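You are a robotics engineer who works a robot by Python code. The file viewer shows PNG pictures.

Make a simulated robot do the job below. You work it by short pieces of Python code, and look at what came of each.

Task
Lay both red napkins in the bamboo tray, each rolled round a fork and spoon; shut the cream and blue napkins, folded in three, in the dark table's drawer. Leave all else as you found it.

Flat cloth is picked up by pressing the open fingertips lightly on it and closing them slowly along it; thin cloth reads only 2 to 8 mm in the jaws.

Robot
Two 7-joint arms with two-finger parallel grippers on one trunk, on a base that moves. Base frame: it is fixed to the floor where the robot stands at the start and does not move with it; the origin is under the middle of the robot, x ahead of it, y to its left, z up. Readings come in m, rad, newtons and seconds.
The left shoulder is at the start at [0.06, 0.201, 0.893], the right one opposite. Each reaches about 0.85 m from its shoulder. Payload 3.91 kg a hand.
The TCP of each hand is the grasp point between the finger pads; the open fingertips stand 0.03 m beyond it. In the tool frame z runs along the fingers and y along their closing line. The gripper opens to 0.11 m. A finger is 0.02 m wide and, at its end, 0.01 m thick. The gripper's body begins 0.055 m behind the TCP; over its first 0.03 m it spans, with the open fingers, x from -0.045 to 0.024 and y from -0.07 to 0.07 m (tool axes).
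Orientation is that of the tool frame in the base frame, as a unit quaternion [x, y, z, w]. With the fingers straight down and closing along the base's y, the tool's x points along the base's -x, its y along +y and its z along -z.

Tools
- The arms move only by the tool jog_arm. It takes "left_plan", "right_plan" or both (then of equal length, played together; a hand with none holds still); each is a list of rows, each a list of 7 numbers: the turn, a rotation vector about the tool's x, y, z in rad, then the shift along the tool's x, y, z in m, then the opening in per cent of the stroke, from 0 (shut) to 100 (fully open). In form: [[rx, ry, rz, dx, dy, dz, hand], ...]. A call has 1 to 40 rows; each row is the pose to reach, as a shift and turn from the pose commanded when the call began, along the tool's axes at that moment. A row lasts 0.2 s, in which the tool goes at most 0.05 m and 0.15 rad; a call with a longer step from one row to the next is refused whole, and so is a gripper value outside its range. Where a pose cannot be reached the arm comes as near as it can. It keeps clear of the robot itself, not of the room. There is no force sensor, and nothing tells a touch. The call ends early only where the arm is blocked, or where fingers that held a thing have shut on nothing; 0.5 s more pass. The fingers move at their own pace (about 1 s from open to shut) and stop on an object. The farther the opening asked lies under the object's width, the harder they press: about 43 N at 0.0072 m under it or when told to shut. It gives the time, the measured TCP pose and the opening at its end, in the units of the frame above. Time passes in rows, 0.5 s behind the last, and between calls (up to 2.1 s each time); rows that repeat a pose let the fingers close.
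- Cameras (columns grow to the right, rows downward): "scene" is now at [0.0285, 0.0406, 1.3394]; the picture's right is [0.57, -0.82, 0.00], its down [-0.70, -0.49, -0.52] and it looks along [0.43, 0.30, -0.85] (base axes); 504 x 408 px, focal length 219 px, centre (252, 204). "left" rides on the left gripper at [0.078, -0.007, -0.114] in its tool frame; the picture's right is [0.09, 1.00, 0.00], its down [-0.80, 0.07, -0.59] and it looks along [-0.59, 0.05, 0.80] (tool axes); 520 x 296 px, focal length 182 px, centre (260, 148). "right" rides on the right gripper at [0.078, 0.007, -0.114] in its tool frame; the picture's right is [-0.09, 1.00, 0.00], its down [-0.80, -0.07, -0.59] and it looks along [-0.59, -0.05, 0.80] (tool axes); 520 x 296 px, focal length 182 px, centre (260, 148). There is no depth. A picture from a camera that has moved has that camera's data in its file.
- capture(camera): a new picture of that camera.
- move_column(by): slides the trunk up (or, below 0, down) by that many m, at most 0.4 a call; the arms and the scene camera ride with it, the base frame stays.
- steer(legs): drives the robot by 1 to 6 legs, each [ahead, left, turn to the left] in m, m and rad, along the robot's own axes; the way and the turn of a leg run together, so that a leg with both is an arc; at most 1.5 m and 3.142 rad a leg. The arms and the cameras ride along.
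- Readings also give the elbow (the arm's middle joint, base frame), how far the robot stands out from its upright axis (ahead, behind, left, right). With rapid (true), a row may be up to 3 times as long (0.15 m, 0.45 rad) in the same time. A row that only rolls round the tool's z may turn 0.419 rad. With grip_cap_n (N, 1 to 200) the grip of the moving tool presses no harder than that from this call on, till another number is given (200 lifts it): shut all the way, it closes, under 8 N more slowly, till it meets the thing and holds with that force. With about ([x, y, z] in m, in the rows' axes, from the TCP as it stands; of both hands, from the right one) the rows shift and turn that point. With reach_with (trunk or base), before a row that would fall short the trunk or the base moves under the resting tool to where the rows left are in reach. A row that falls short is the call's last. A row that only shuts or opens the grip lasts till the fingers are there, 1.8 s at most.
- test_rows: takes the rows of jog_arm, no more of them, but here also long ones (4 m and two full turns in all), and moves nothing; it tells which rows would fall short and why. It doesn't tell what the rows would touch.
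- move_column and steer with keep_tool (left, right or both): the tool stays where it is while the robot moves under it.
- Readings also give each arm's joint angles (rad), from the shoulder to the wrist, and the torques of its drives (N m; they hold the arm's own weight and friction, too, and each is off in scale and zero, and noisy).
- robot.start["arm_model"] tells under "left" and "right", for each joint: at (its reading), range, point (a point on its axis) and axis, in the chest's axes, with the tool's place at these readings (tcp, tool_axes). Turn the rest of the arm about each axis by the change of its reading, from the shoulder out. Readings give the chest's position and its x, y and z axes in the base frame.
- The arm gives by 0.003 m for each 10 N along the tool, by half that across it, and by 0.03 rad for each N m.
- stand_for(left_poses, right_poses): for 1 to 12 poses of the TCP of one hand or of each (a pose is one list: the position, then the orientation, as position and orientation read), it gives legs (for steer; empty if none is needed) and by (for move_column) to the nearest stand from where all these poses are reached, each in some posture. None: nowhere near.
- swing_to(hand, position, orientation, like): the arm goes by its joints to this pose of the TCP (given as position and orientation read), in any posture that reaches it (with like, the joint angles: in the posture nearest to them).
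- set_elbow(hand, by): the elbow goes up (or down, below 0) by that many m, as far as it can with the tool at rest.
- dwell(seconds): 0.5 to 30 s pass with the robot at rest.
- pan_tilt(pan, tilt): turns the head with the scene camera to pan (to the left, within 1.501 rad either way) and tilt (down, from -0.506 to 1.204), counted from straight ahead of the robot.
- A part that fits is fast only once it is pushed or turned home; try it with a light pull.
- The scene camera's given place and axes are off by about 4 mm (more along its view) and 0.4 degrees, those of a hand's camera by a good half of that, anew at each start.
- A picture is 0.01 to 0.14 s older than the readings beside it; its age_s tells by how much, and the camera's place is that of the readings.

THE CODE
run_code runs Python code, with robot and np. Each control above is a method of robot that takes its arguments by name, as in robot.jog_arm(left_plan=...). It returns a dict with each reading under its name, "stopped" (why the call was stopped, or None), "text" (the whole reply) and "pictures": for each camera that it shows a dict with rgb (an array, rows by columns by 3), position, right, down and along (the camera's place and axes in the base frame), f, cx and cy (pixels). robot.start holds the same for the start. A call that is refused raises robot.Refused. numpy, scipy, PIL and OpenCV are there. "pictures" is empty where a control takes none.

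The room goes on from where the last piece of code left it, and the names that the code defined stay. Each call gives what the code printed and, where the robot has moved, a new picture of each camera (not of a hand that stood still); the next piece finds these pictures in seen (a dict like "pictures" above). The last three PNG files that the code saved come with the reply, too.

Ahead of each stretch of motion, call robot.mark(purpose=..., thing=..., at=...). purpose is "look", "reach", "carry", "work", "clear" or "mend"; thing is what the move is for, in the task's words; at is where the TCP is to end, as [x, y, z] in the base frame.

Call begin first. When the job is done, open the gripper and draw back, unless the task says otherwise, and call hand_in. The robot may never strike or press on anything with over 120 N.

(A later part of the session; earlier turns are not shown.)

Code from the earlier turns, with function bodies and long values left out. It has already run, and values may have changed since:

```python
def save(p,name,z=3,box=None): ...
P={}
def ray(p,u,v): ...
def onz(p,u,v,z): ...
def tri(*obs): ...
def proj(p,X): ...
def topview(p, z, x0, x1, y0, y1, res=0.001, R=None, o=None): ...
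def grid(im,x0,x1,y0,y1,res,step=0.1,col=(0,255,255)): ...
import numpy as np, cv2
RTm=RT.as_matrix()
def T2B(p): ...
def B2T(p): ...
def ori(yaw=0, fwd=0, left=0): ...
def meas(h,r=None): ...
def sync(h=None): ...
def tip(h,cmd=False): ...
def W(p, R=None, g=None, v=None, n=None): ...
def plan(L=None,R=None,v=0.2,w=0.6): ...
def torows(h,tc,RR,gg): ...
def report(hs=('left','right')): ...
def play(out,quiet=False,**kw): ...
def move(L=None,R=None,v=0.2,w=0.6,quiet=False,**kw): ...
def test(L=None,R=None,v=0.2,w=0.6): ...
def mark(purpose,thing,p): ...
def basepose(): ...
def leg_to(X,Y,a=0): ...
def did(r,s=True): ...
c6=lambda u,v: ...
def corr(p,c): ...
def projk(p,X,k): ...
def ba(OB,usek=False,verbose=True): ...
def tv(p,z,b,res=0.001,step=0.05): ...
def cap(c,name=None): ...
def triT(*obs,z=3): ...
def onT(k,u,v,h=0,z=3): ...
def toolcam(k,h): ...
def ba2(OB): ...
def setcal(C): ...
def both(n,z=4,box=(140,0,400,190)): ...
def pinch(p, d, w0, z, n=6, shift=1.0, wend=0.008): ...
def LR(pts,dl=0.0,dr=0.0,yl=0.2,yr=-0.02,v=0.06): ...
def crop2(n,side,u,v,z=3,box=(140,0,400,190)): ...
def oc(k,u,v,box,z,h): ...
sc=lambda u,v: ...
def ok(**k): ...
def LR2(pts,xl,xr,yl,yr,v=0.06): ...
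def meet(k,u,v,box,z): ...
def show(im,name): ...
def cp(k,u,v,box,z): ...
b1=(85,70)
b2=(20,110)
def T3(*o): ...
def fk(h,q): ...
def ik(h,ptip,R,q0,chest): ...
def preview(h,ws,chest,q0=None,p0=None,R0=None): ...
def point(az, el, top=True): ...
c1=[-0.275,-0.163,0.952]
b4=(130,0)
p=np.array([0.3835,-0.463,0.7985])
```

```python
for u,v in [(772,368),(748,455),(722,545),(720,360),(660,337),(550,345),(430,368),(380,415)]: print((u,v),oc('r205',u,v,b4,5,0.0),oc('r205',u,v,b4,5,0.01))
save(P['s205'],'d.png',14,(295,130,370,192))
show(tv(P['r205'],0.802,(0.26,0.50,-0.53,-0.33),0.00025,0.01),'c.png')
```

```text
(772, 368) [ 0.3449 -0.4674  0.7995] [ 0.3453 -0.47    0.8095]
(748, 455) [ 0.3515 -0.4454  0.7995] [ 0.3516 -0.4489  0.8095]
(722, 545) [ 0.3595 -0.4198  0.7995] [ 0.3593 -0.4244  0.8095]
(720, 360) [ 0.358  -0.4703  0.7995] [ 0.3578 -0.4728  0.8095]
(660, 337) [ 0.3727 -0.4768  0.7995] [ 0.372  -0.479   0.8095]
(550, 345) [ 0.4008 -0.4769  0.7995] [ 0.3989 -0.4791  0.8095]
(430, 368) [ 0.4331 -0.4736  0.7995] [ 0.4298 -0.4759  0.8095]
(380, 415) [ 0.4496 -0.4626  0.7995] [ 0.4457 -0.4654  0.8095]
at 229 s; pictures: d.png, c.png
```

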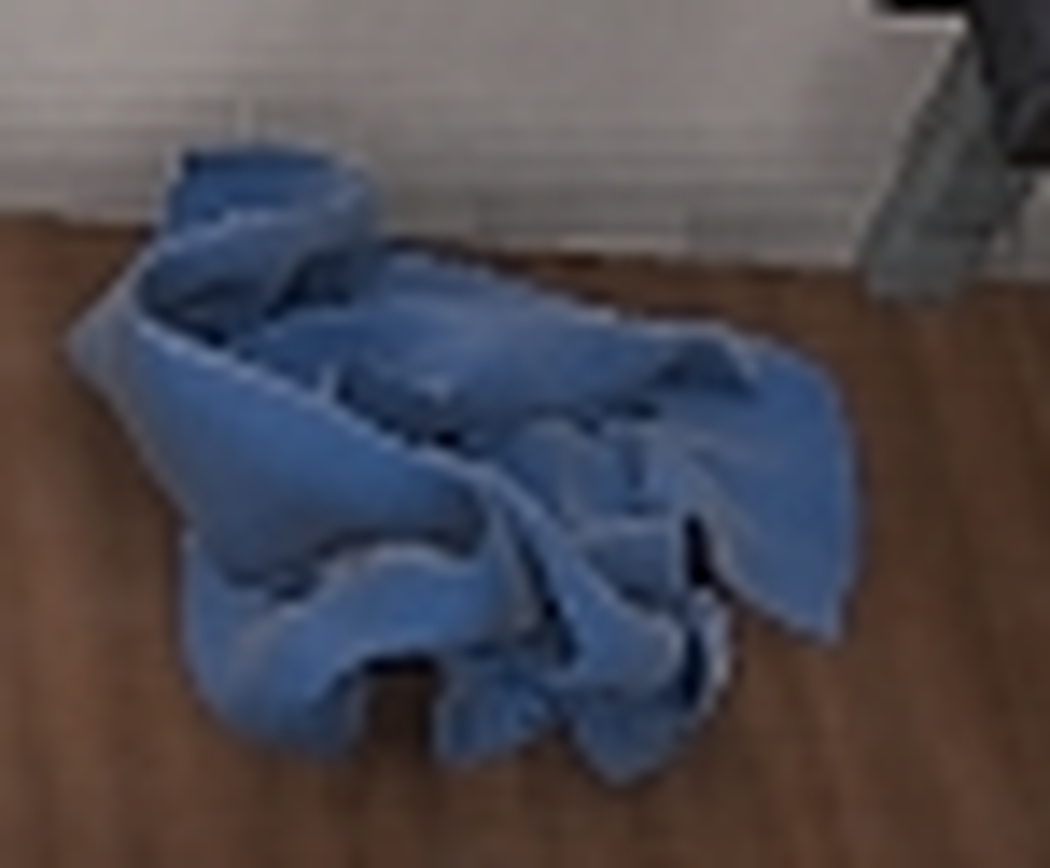

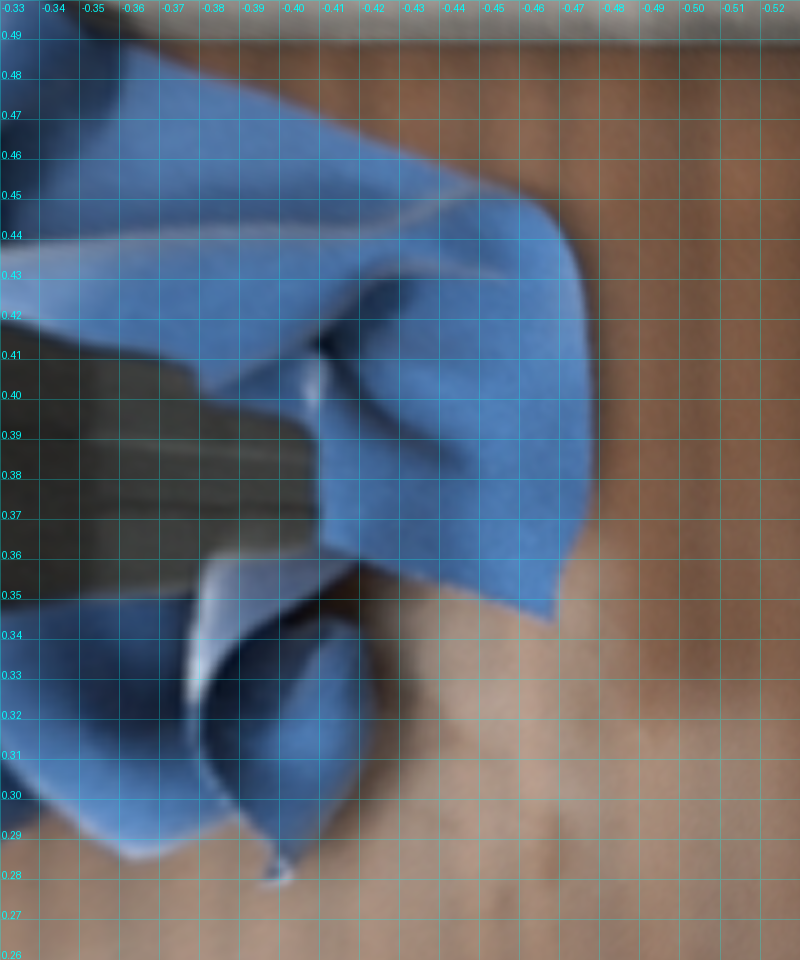

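```python
mark('mend','blue napkin',[0.374,-0.462,0.799])
p=np.array([0.3737,-0.4618,0.7990])
move(R=[W(p+[0,0,0.045],ori(80,0),g=0.031),W(p+[0,0,0.01],ori(78,0),g=0.031),W(p,v=0.03)],v=0.12)
both('206');save(P['r206'],'b.png',5,(130,0,390,190))
move(R=pinch(p,np.array([-1.,0,0]),0.031,0.7990,6,shift=0.0))
both('207');save(P['r207'],'c.png',5,(130,0,390,190))
```

```text
right tip [ 0.3731 -0.4618  0.8011] err mm [-0.7 -0.   2.1] deg [ 0.1 -0.1  0.3] w 0.031 q [0.117, 1.004, 0.016, 0.785, -0.37, 1.326, -1.388] tq [-5.25, -14.7, 1.9, -5.42, -0.23, -0.13, 0.24] elb [ 0.07 -0.46  1.11]
t 230.4 stopped None chest [-0.274 -0.162  0.952]
right tip [ 0.3734 -0.4621  0.8012] err mm [-0.5 -0.3  2.2] deg [-0.1 -0.3  0. ] w 0.002 q [0.115, 1.002, 0.014, 0.787, -0.372, 1.323, -1.381] tq [-5.7, -14.71, 1.74, -5.72, -0.24, 0.2, 0.17] elb [ 0.07 -0.46  1.11]
t 234.0 stopped None chest [-0.274 -0.162  0.952]
at 234 s; pictures: scene, right, b.png, c.png
```

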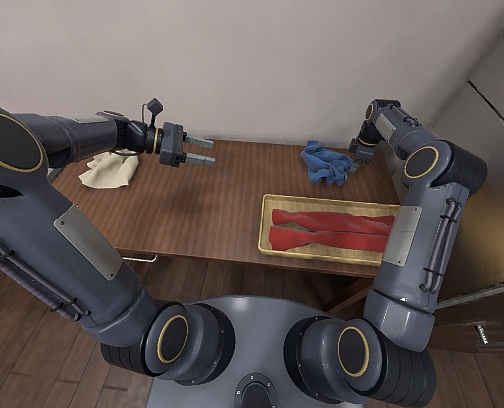

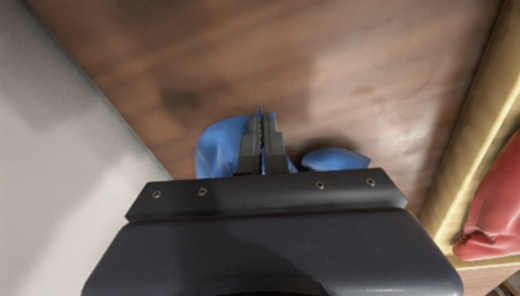

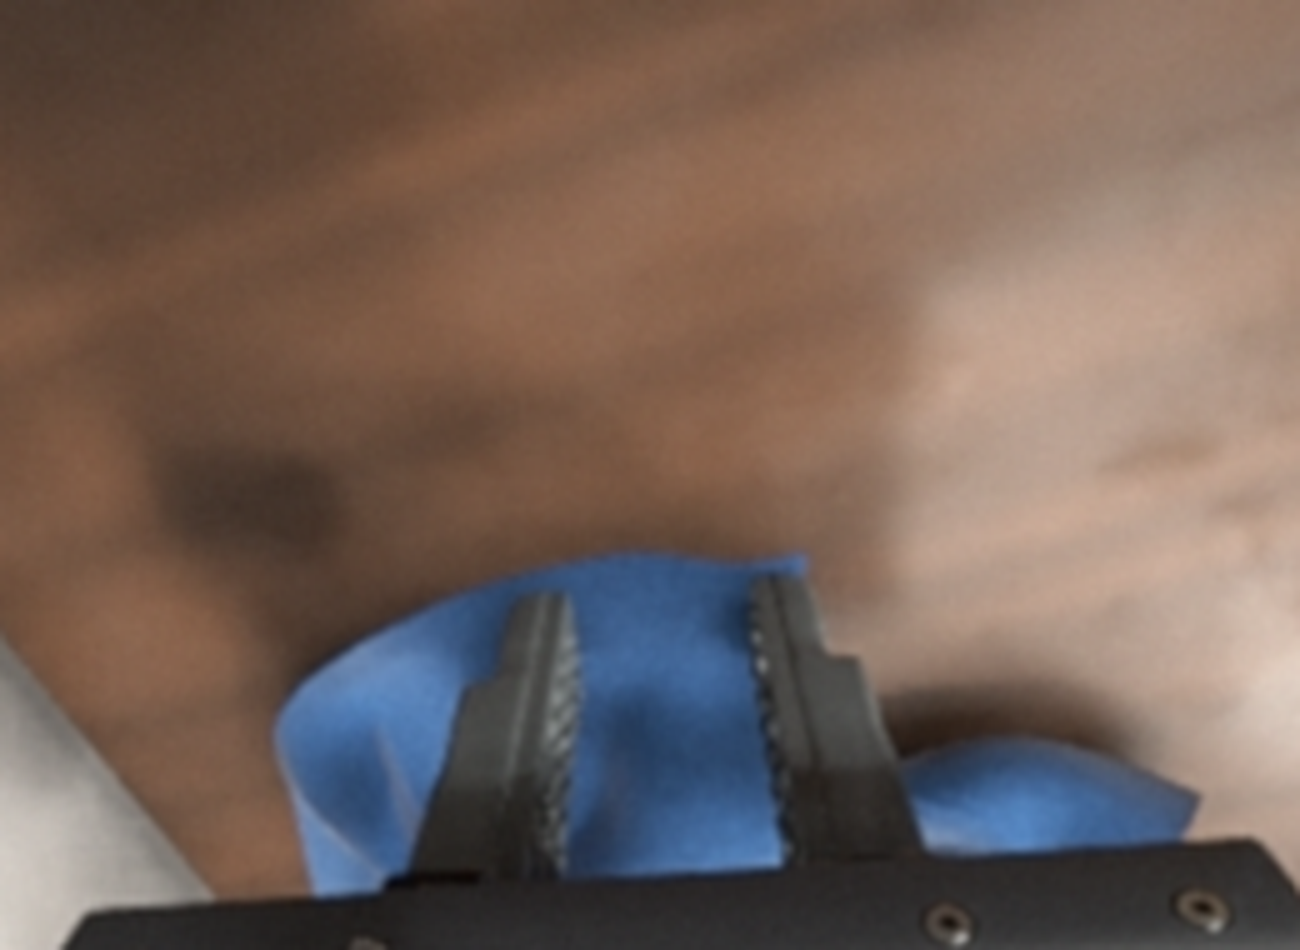

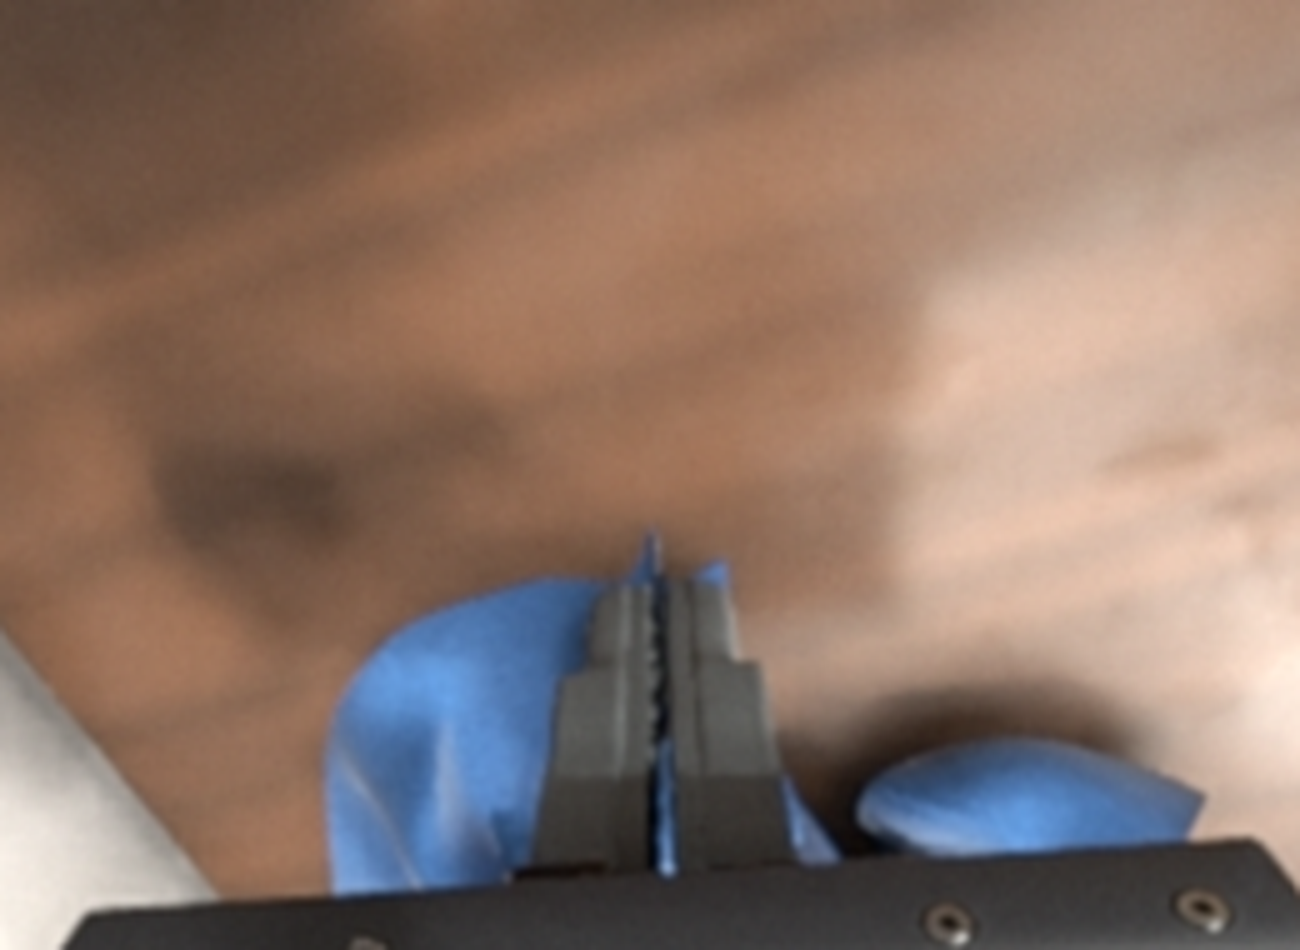

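```python
mark('carry','blue napkin',[0.34,-0.25,1.33])
Rw=[W([0.372,-0.452,0.87],ori(80,3),v=0.12),W([0.365,-0.39,1.05],ori(85,22)),W([0.34,-0.25,1.33],ori(90,70))]
if ok(R=Rw): move(R=Rw,v=0.2)
both('208');save(P['s208'],'b.png',5,(200,0,420,230));save(P['l208'],'c.png',3)
```

```text
16 rows: every row is in reach
right tip [ 0.3396 -0.2493  1.33  ] err mm [-0.4  0.6  0. ] deg [-0.2  0.1  0.2] w 0.002 q [-0.649, 0.368, 0.033, 0.949, -0.974, 0.979, -0.951] tq [-3.67, -8.1, 2.43, -7.6, -0.77, -1.13, 0.21] elb [-0.12 -0.4   1.27]
t 237.8 stopped None chest [-0.275 -0.162  0.952]
at 240 s; pictures: scene, right, b.png, c.png
```

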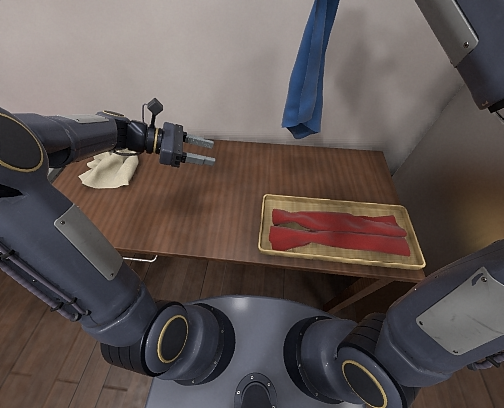

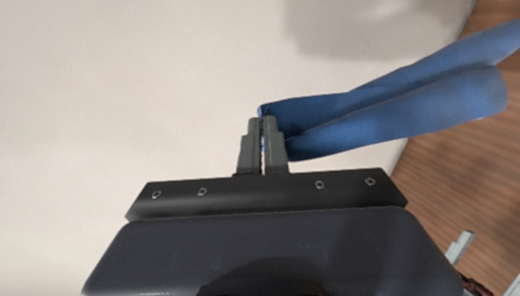

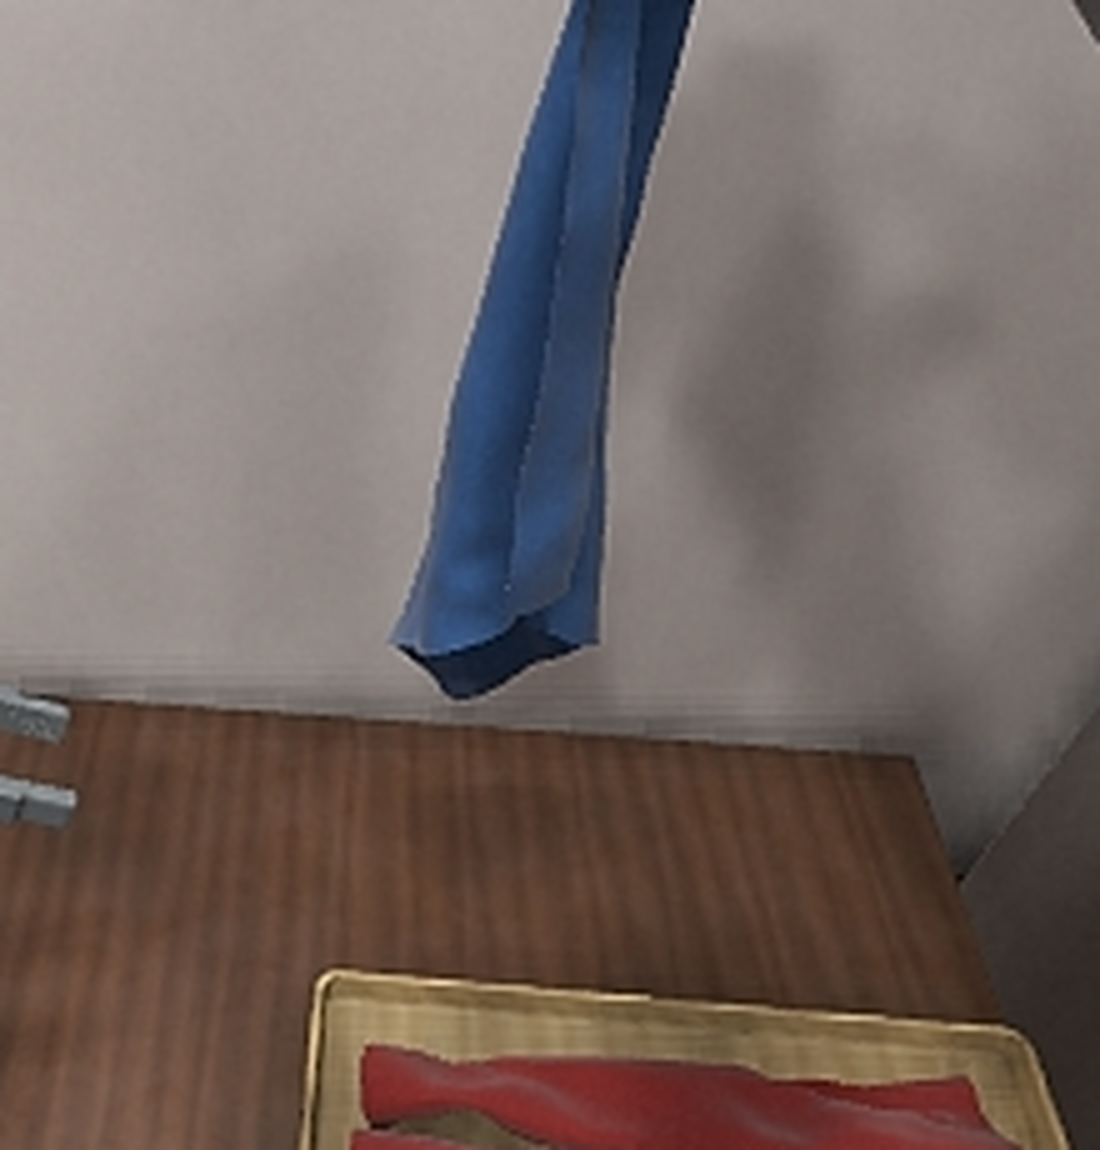

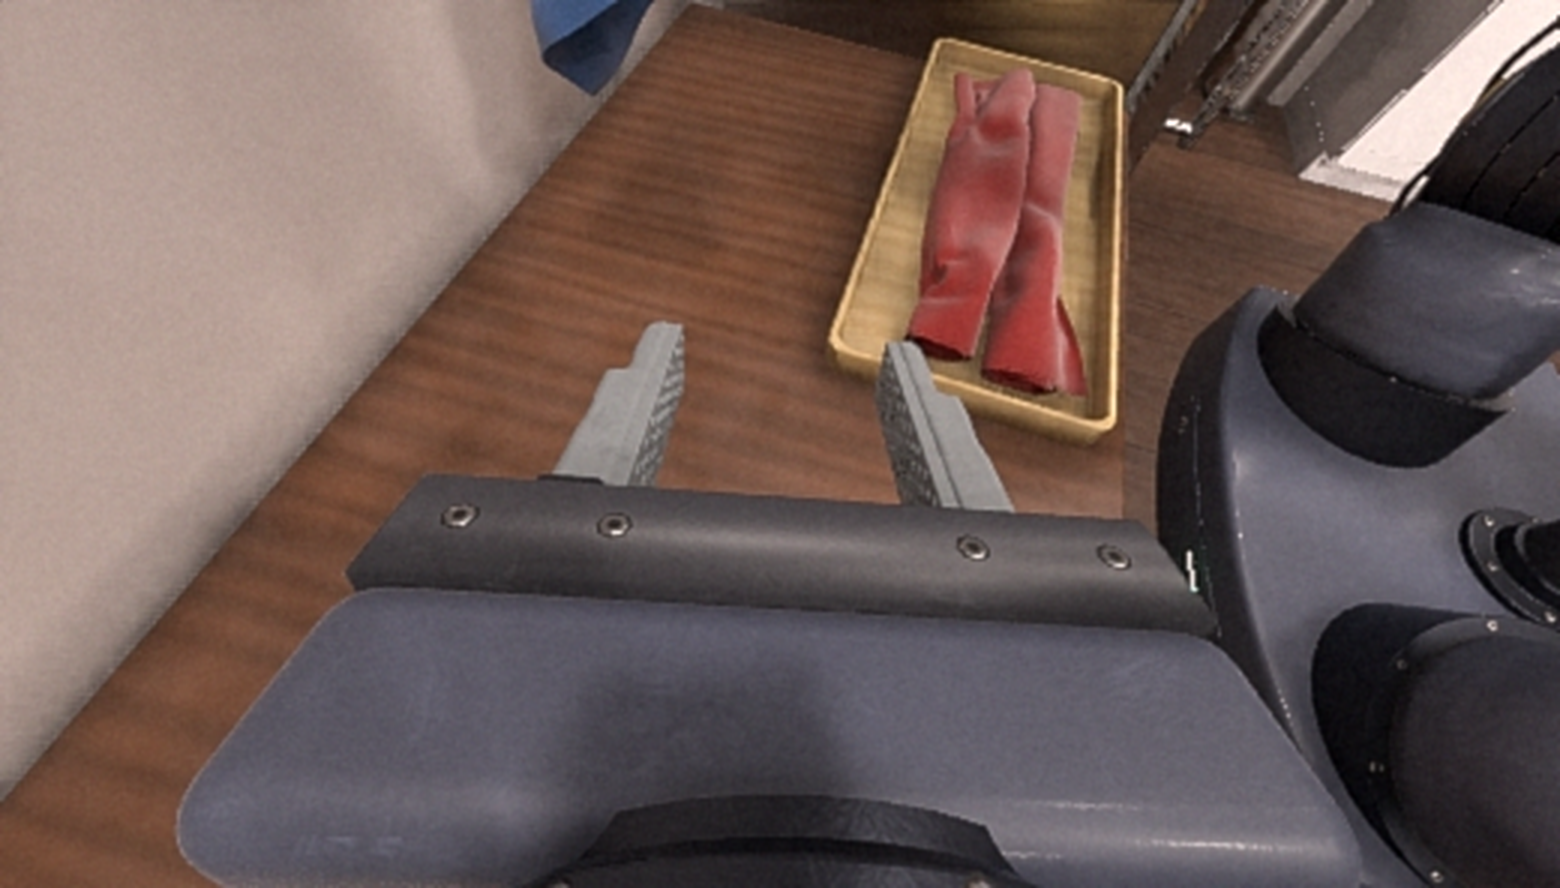

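```python
bs=(200,0)
print(T3(cp('s208',462,700,bs,5),cp('l208',592,95,(0,0),3)))
print(T3(cp('s208',388,640,bs,5),cp('l208',543,60,(0,0),3)))
def onX(k,u,v,box,z,X):
    p=P[k];d=np.array(p['along'])+(box[0]+u/z-p['cx'])/p['f']*np.array(p['right'])+(box[1]+v/z-p['cy'])/p['f']*np.array(p['down'])
    o=B2T(p['position']);d=RTm.T@d;return (o+d*(X-o[0])/d[0]).round(3)
for X in (0.29,0.31,0.33): print(X,onX('s208',510,612,bs,5,X),onX('s208',570,592,bs,5,X),onX('s208',598,642,bs,5,X),onX('s208',580,10,bs,5,X))
save(P['r208'],'b.png',5,(240,0,520,190));save(P['s208'],'c.png',14,(270,85,335,150));save(P['l208'],'d.png',12,(160,0,240,45))
```

```text
(array([ 0.4019, -0.2261,  0.9011]), [0.0045, 0.0045])
(array([ 0.3908, -0.1697,  0.9521]), [0.0028, 0.0028])
0.29 [ 0.29  -0.229  1.043] [ 0.29  -0.258  1.057] [ 0.29  -0.279  1.028] [ 0.29  -0.21   1.284]
0.31 [ 0.31  -0.232  1.029] [ 0.31  -0.262  1.043] [ 0.31  -0.284  1.013] [ 0.31  -0.212  1.28 ]
0.33 [ 0.33  -0.235  1.016] [ 0.33  -0.266  1.03 ] [ 0.33  -0.289  0.999] [ 0.33  -0.214  1.275]
at 240 s; pictures: b.png, c.png, d.png
```

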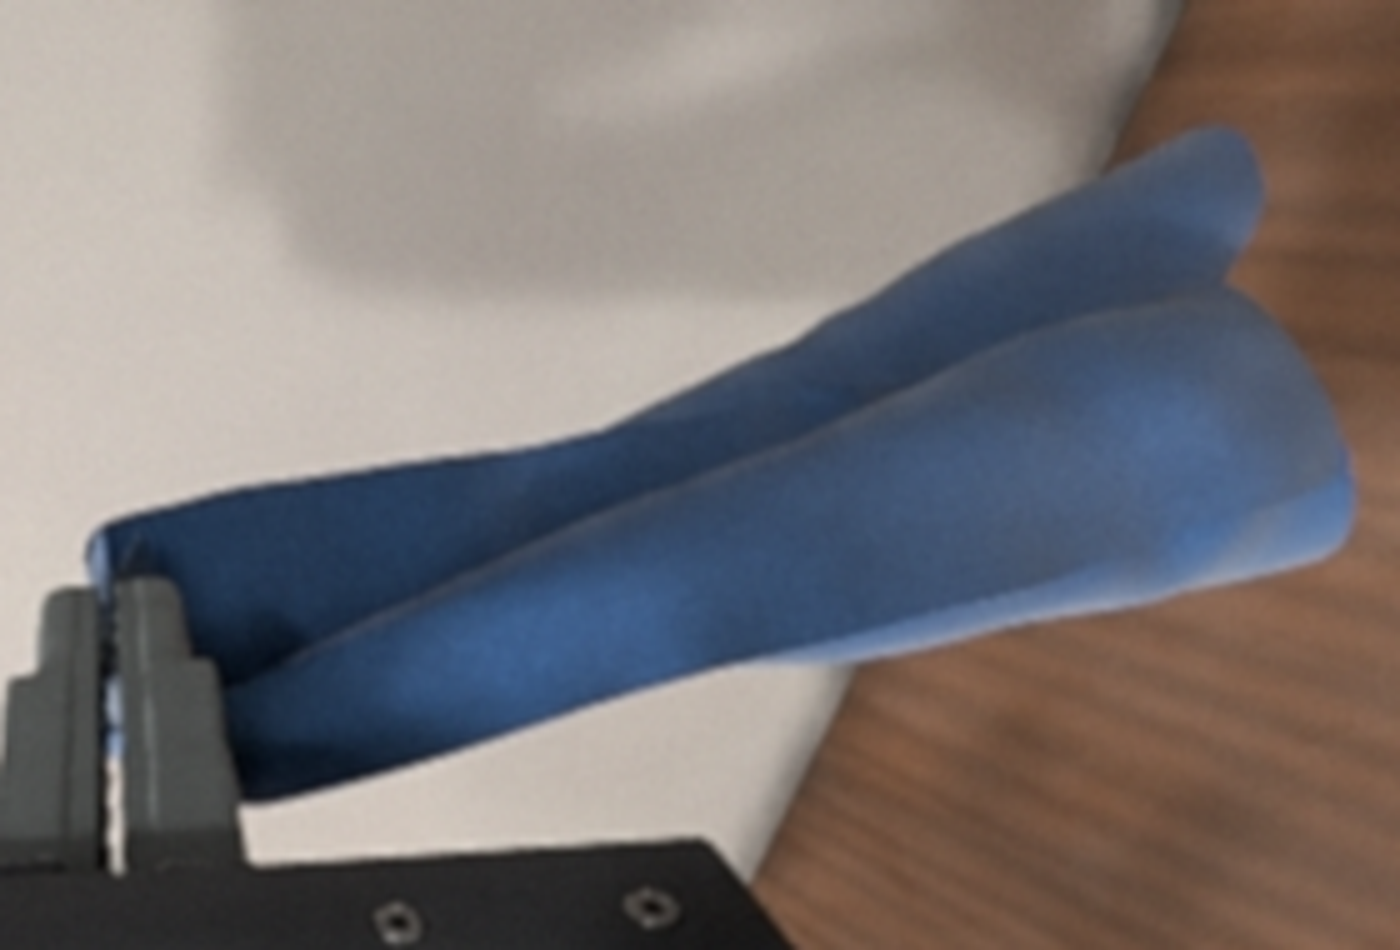

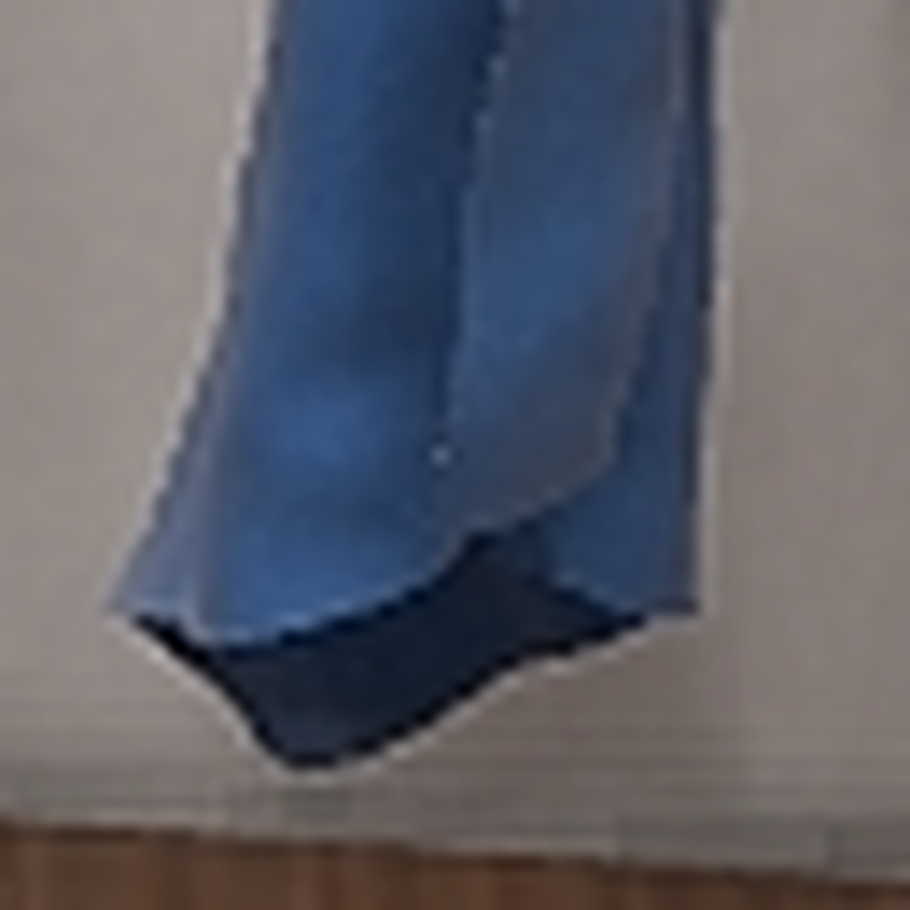

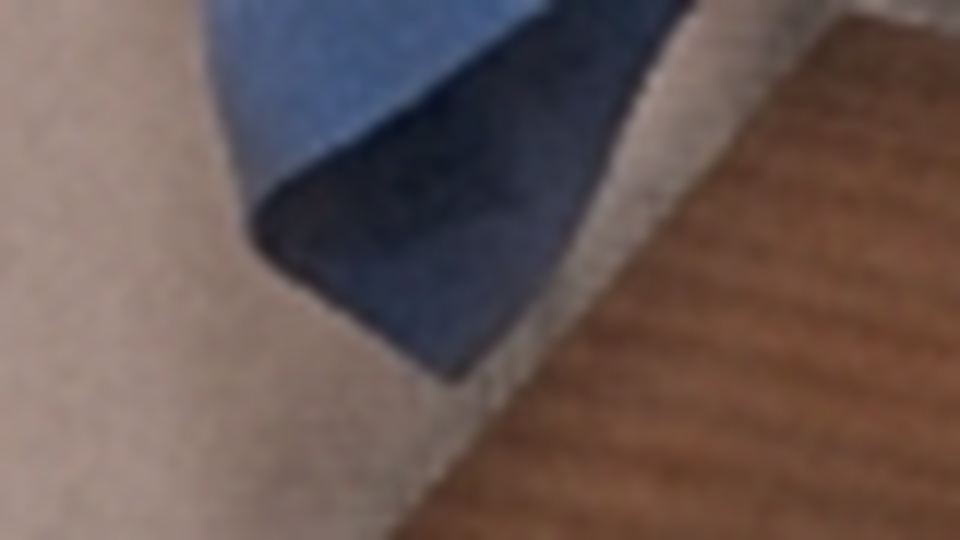

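```python
br=(240,0);bs2=(270,85)
print('corner',T3(cp('s208',435,545,bs2,14),cp('r208',1345,478,br,5)))
print('corner',T3(cp('s208',470,535,bs2,14),cp('r208',1345,478,br,5)))
print('bend',T3(cp('s208',610,470,bs2,14),cp('r208',1310,370,br,5)))
print('right',T3(cp('s208',698,610,bs2,14),cp('r208',1230,130,br,5)))
Lw=[W([0.315,-0.11,1.02],point(-85,3),g=0.04)]
ok(L=Lw)
preview('left',[([0.315,-0.11,1.02],point(-85,3)),([0.315,-0.25,1.03],point(-85,3)),([0.30,-0.02,1.2],ori(90,50))],c1)
```

```text
corner (array([ 0.3011, -0.2283,  1.0309]), [0.0008, 0.0008])
corner (array([ 0.2984, -0.2322,  1.0368]), [0.003, 0.003])
bend (array([ 0.3113, -0.2564,  1.0449]), [0.0048, 0.0048])
right (array([ 0.382 , -0.2959,  0.966 ]), [0.0072, 0.0072])
4 rows: every row is in reach
left [ 0.315 -0.11   1.02 ] q [-0.03  0.78 -0.23  1.27  1.34  1.5   1.08] err 0.0 elb [0.02 0.11 1.18] wrist [0.29 0.12 1.03]
left [ 0.315 -0.25   1.03 ] q [-0.25  0.84 -0.16  1.28  1.43  1.23  1.08] err 0.0 elb [0.03 0.06 1.19] wrist [ 0.29 -0.02  1.04]
left [ 0.3  -0.02  1.2 ] q [-1.23  0.34 -1.02  1.26 -0.25  0.92  1.84] err 0.0 elb [-0.18  0.05  1.29] wrist [ 0.12 -0.02  1.35]
at 240 s; pictures: scene
```

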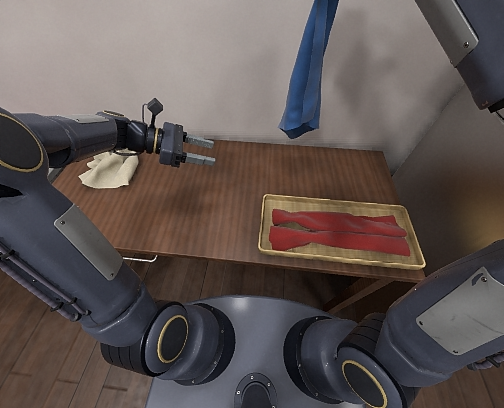

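```python
mark('reach','blue napkin',[0.30,-0.25,1.04])
move(L=[W([0.285,-0.135,1.035],point(-80,3),g=0.036)],v=0.15)
both('209');save(P['l209'],'b.png',5,(130,0,390,190));save(P['s209'],'c.png',8,(230,40,360,160));save(P['r209'],'d.png',4,(240,0,520,290))
```

```text
left tip [ 0.2843 -0.1343  1.0349] err mm [-0.7  0.7 -0.1] deg [0.1 0.2 0.1] w 0.0364 q [-0.129, 0.627, -0.253, 1.522, 1.41, 1.349, 0.993] tq [-6.1, -13.03, 2.11, -4.46, 0.9, 0.46, 0.02] elb [-0.02  0.11  1.22]
t 242.1 stopped None chest [-0.275 -0.162  0.952]
at 242 s; pictures: scene, left, b.png, c.png, d.png
```

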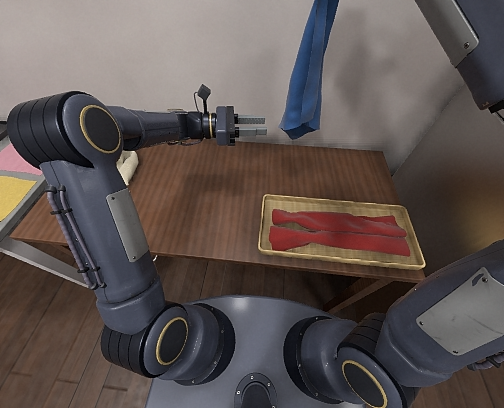

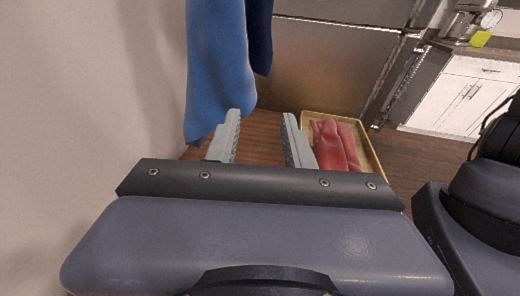

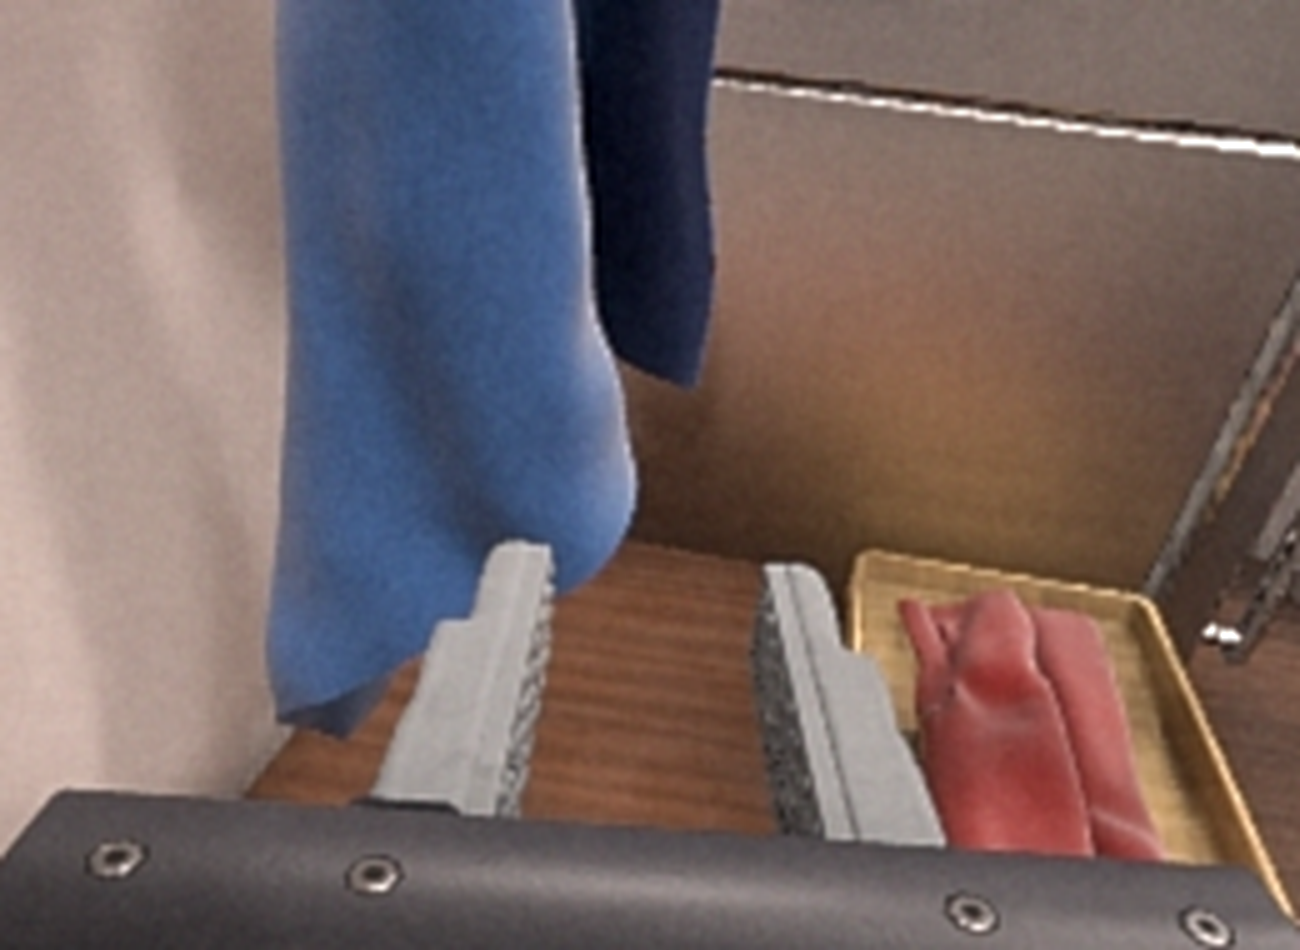

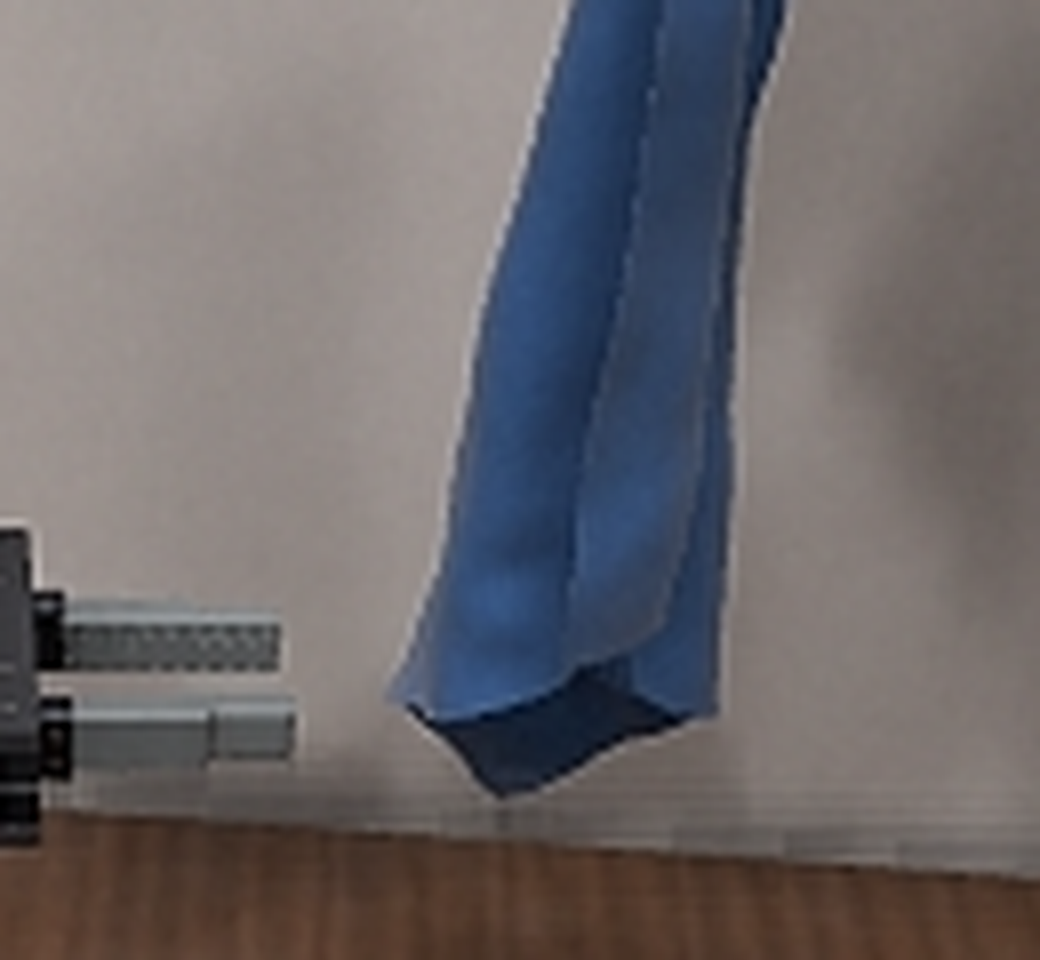

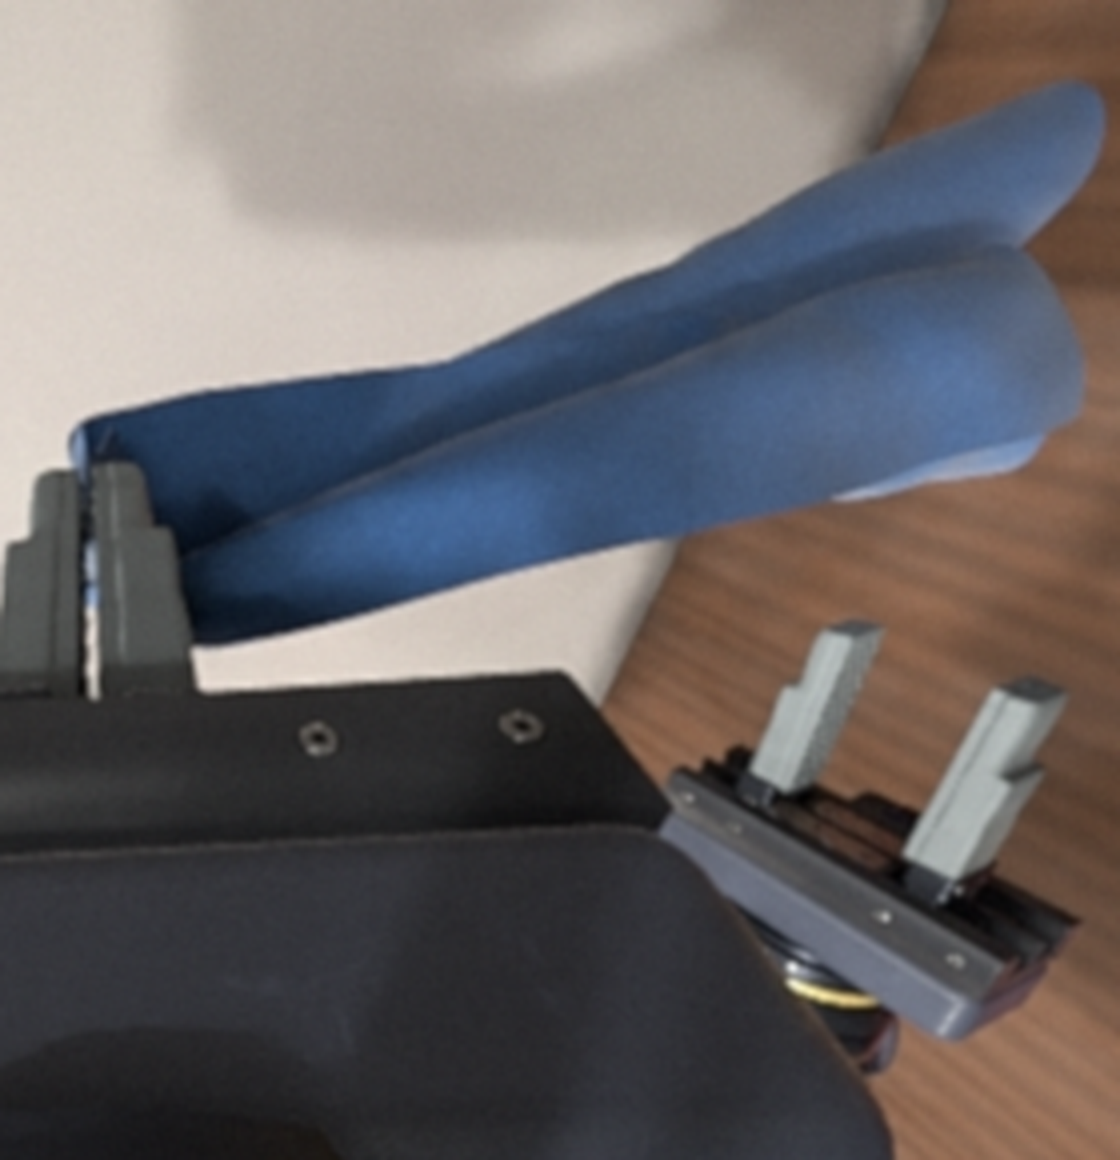

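```python
bsc=(230,40)
print('corner',T3(cp('s209',562,672,bsc,8),cp('l209',695,388,b4,5)))
print('corner',T3(cp('s209',562,672,bsc,8),cp('l209',695,388,b4,5),cp('r209',1078,415,br,4)))
print('bend',T3(cp('s209',668,622,bsc,8),cp('l209',620,355,b4,5)))
print('lobe',T3(cp('s209',470,718,bsc,8),cp('l209',625,540,b4,5)))
def onY(k,u,v,box,z,Y):
    p=P[k];d=np.array(p['along'])+(box[0]+u/z-p['cx'])/p['f']*np.array(p['right'])+(box[1]+v/z-p['cy'])/p['f']*np.array(p['down'])
    o=B2T(p['position']);d=RTm.T@d;return (o+d*(Y-o[1])/d[1]).round(3)
for u,v in [(695,388),(715,260),(705,150),(718,10)]: print('edge',onY('l209',u,v,b4,5,-0.225))
for u,v in [(636,490),(600,325),(585,200),(572,10)]: print('lobe',onY('l209',u,v,b4,5,-0.205))
```

```text
corner (array([ 0.2903, -0.2258,  1.041 ]), [0.0026, 0.0026])
corner (array([ 0.2914, -0.2245,  1.0416]), [0.0037, 0.002, 0.0027])
bend (array([ 0.3187, -0.2617,  1.0386]), [0.0013, 0.0013])
lobe (array([ 0.3011, -0.1988,  1.0116]), [0.0014, 0.0014])
edge [ 0.291 -0.225  1.044]
edge [ 0.29  -0.225  1.073]
edge [ 0.295 -0.225  1.094]
edge [ 0.296 -0.225  1.117]
lobe [ 0.301 -0.205  1.024]
lobe [ 0.312 -0.205  1.061]
lobe [ 0.316 -0.205  1.085]
lobe [ 0.32  -0.205  1.115]
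at 242 s; pictures: none, as the robot has not moved
```

```python
mark('reach','blue napkin',[0.30,-0.2455,1.056])
Rg=point(-62,3)
move(L=[W([0.273,-0.195,1.056],Rg,g=0.026),W([0.300,-0.2455,1.056],Rg,v=0.08)],v=0.12)
both('210');save(P['l210'],'b.png',5,(130,0,390,190));save(P['s210'],'c.png',8,(230,40,360,160));save(P['r210'],'d.png',4,(240,0,520,290))
```

```text
left tip [ 0.3001 -0.2452  1.0565] err mm [0.2 0.3 0.5] deg [-0.   0.1 -0.1] w 0.0263 q [-0.374, 0.572, -0.134, 1.703, 1.845, 0.798, 0.763] tq [-5.48, -12.03, 2.29, -4.85, 0.55, 0.69, 0.05] elb [-0.05  0.07  1.24]
t 243.8 stopped None chest [-0.275 -0.162  0.952]
at 244 s; pictures: scene, left, b.png, c.png, d.png
```

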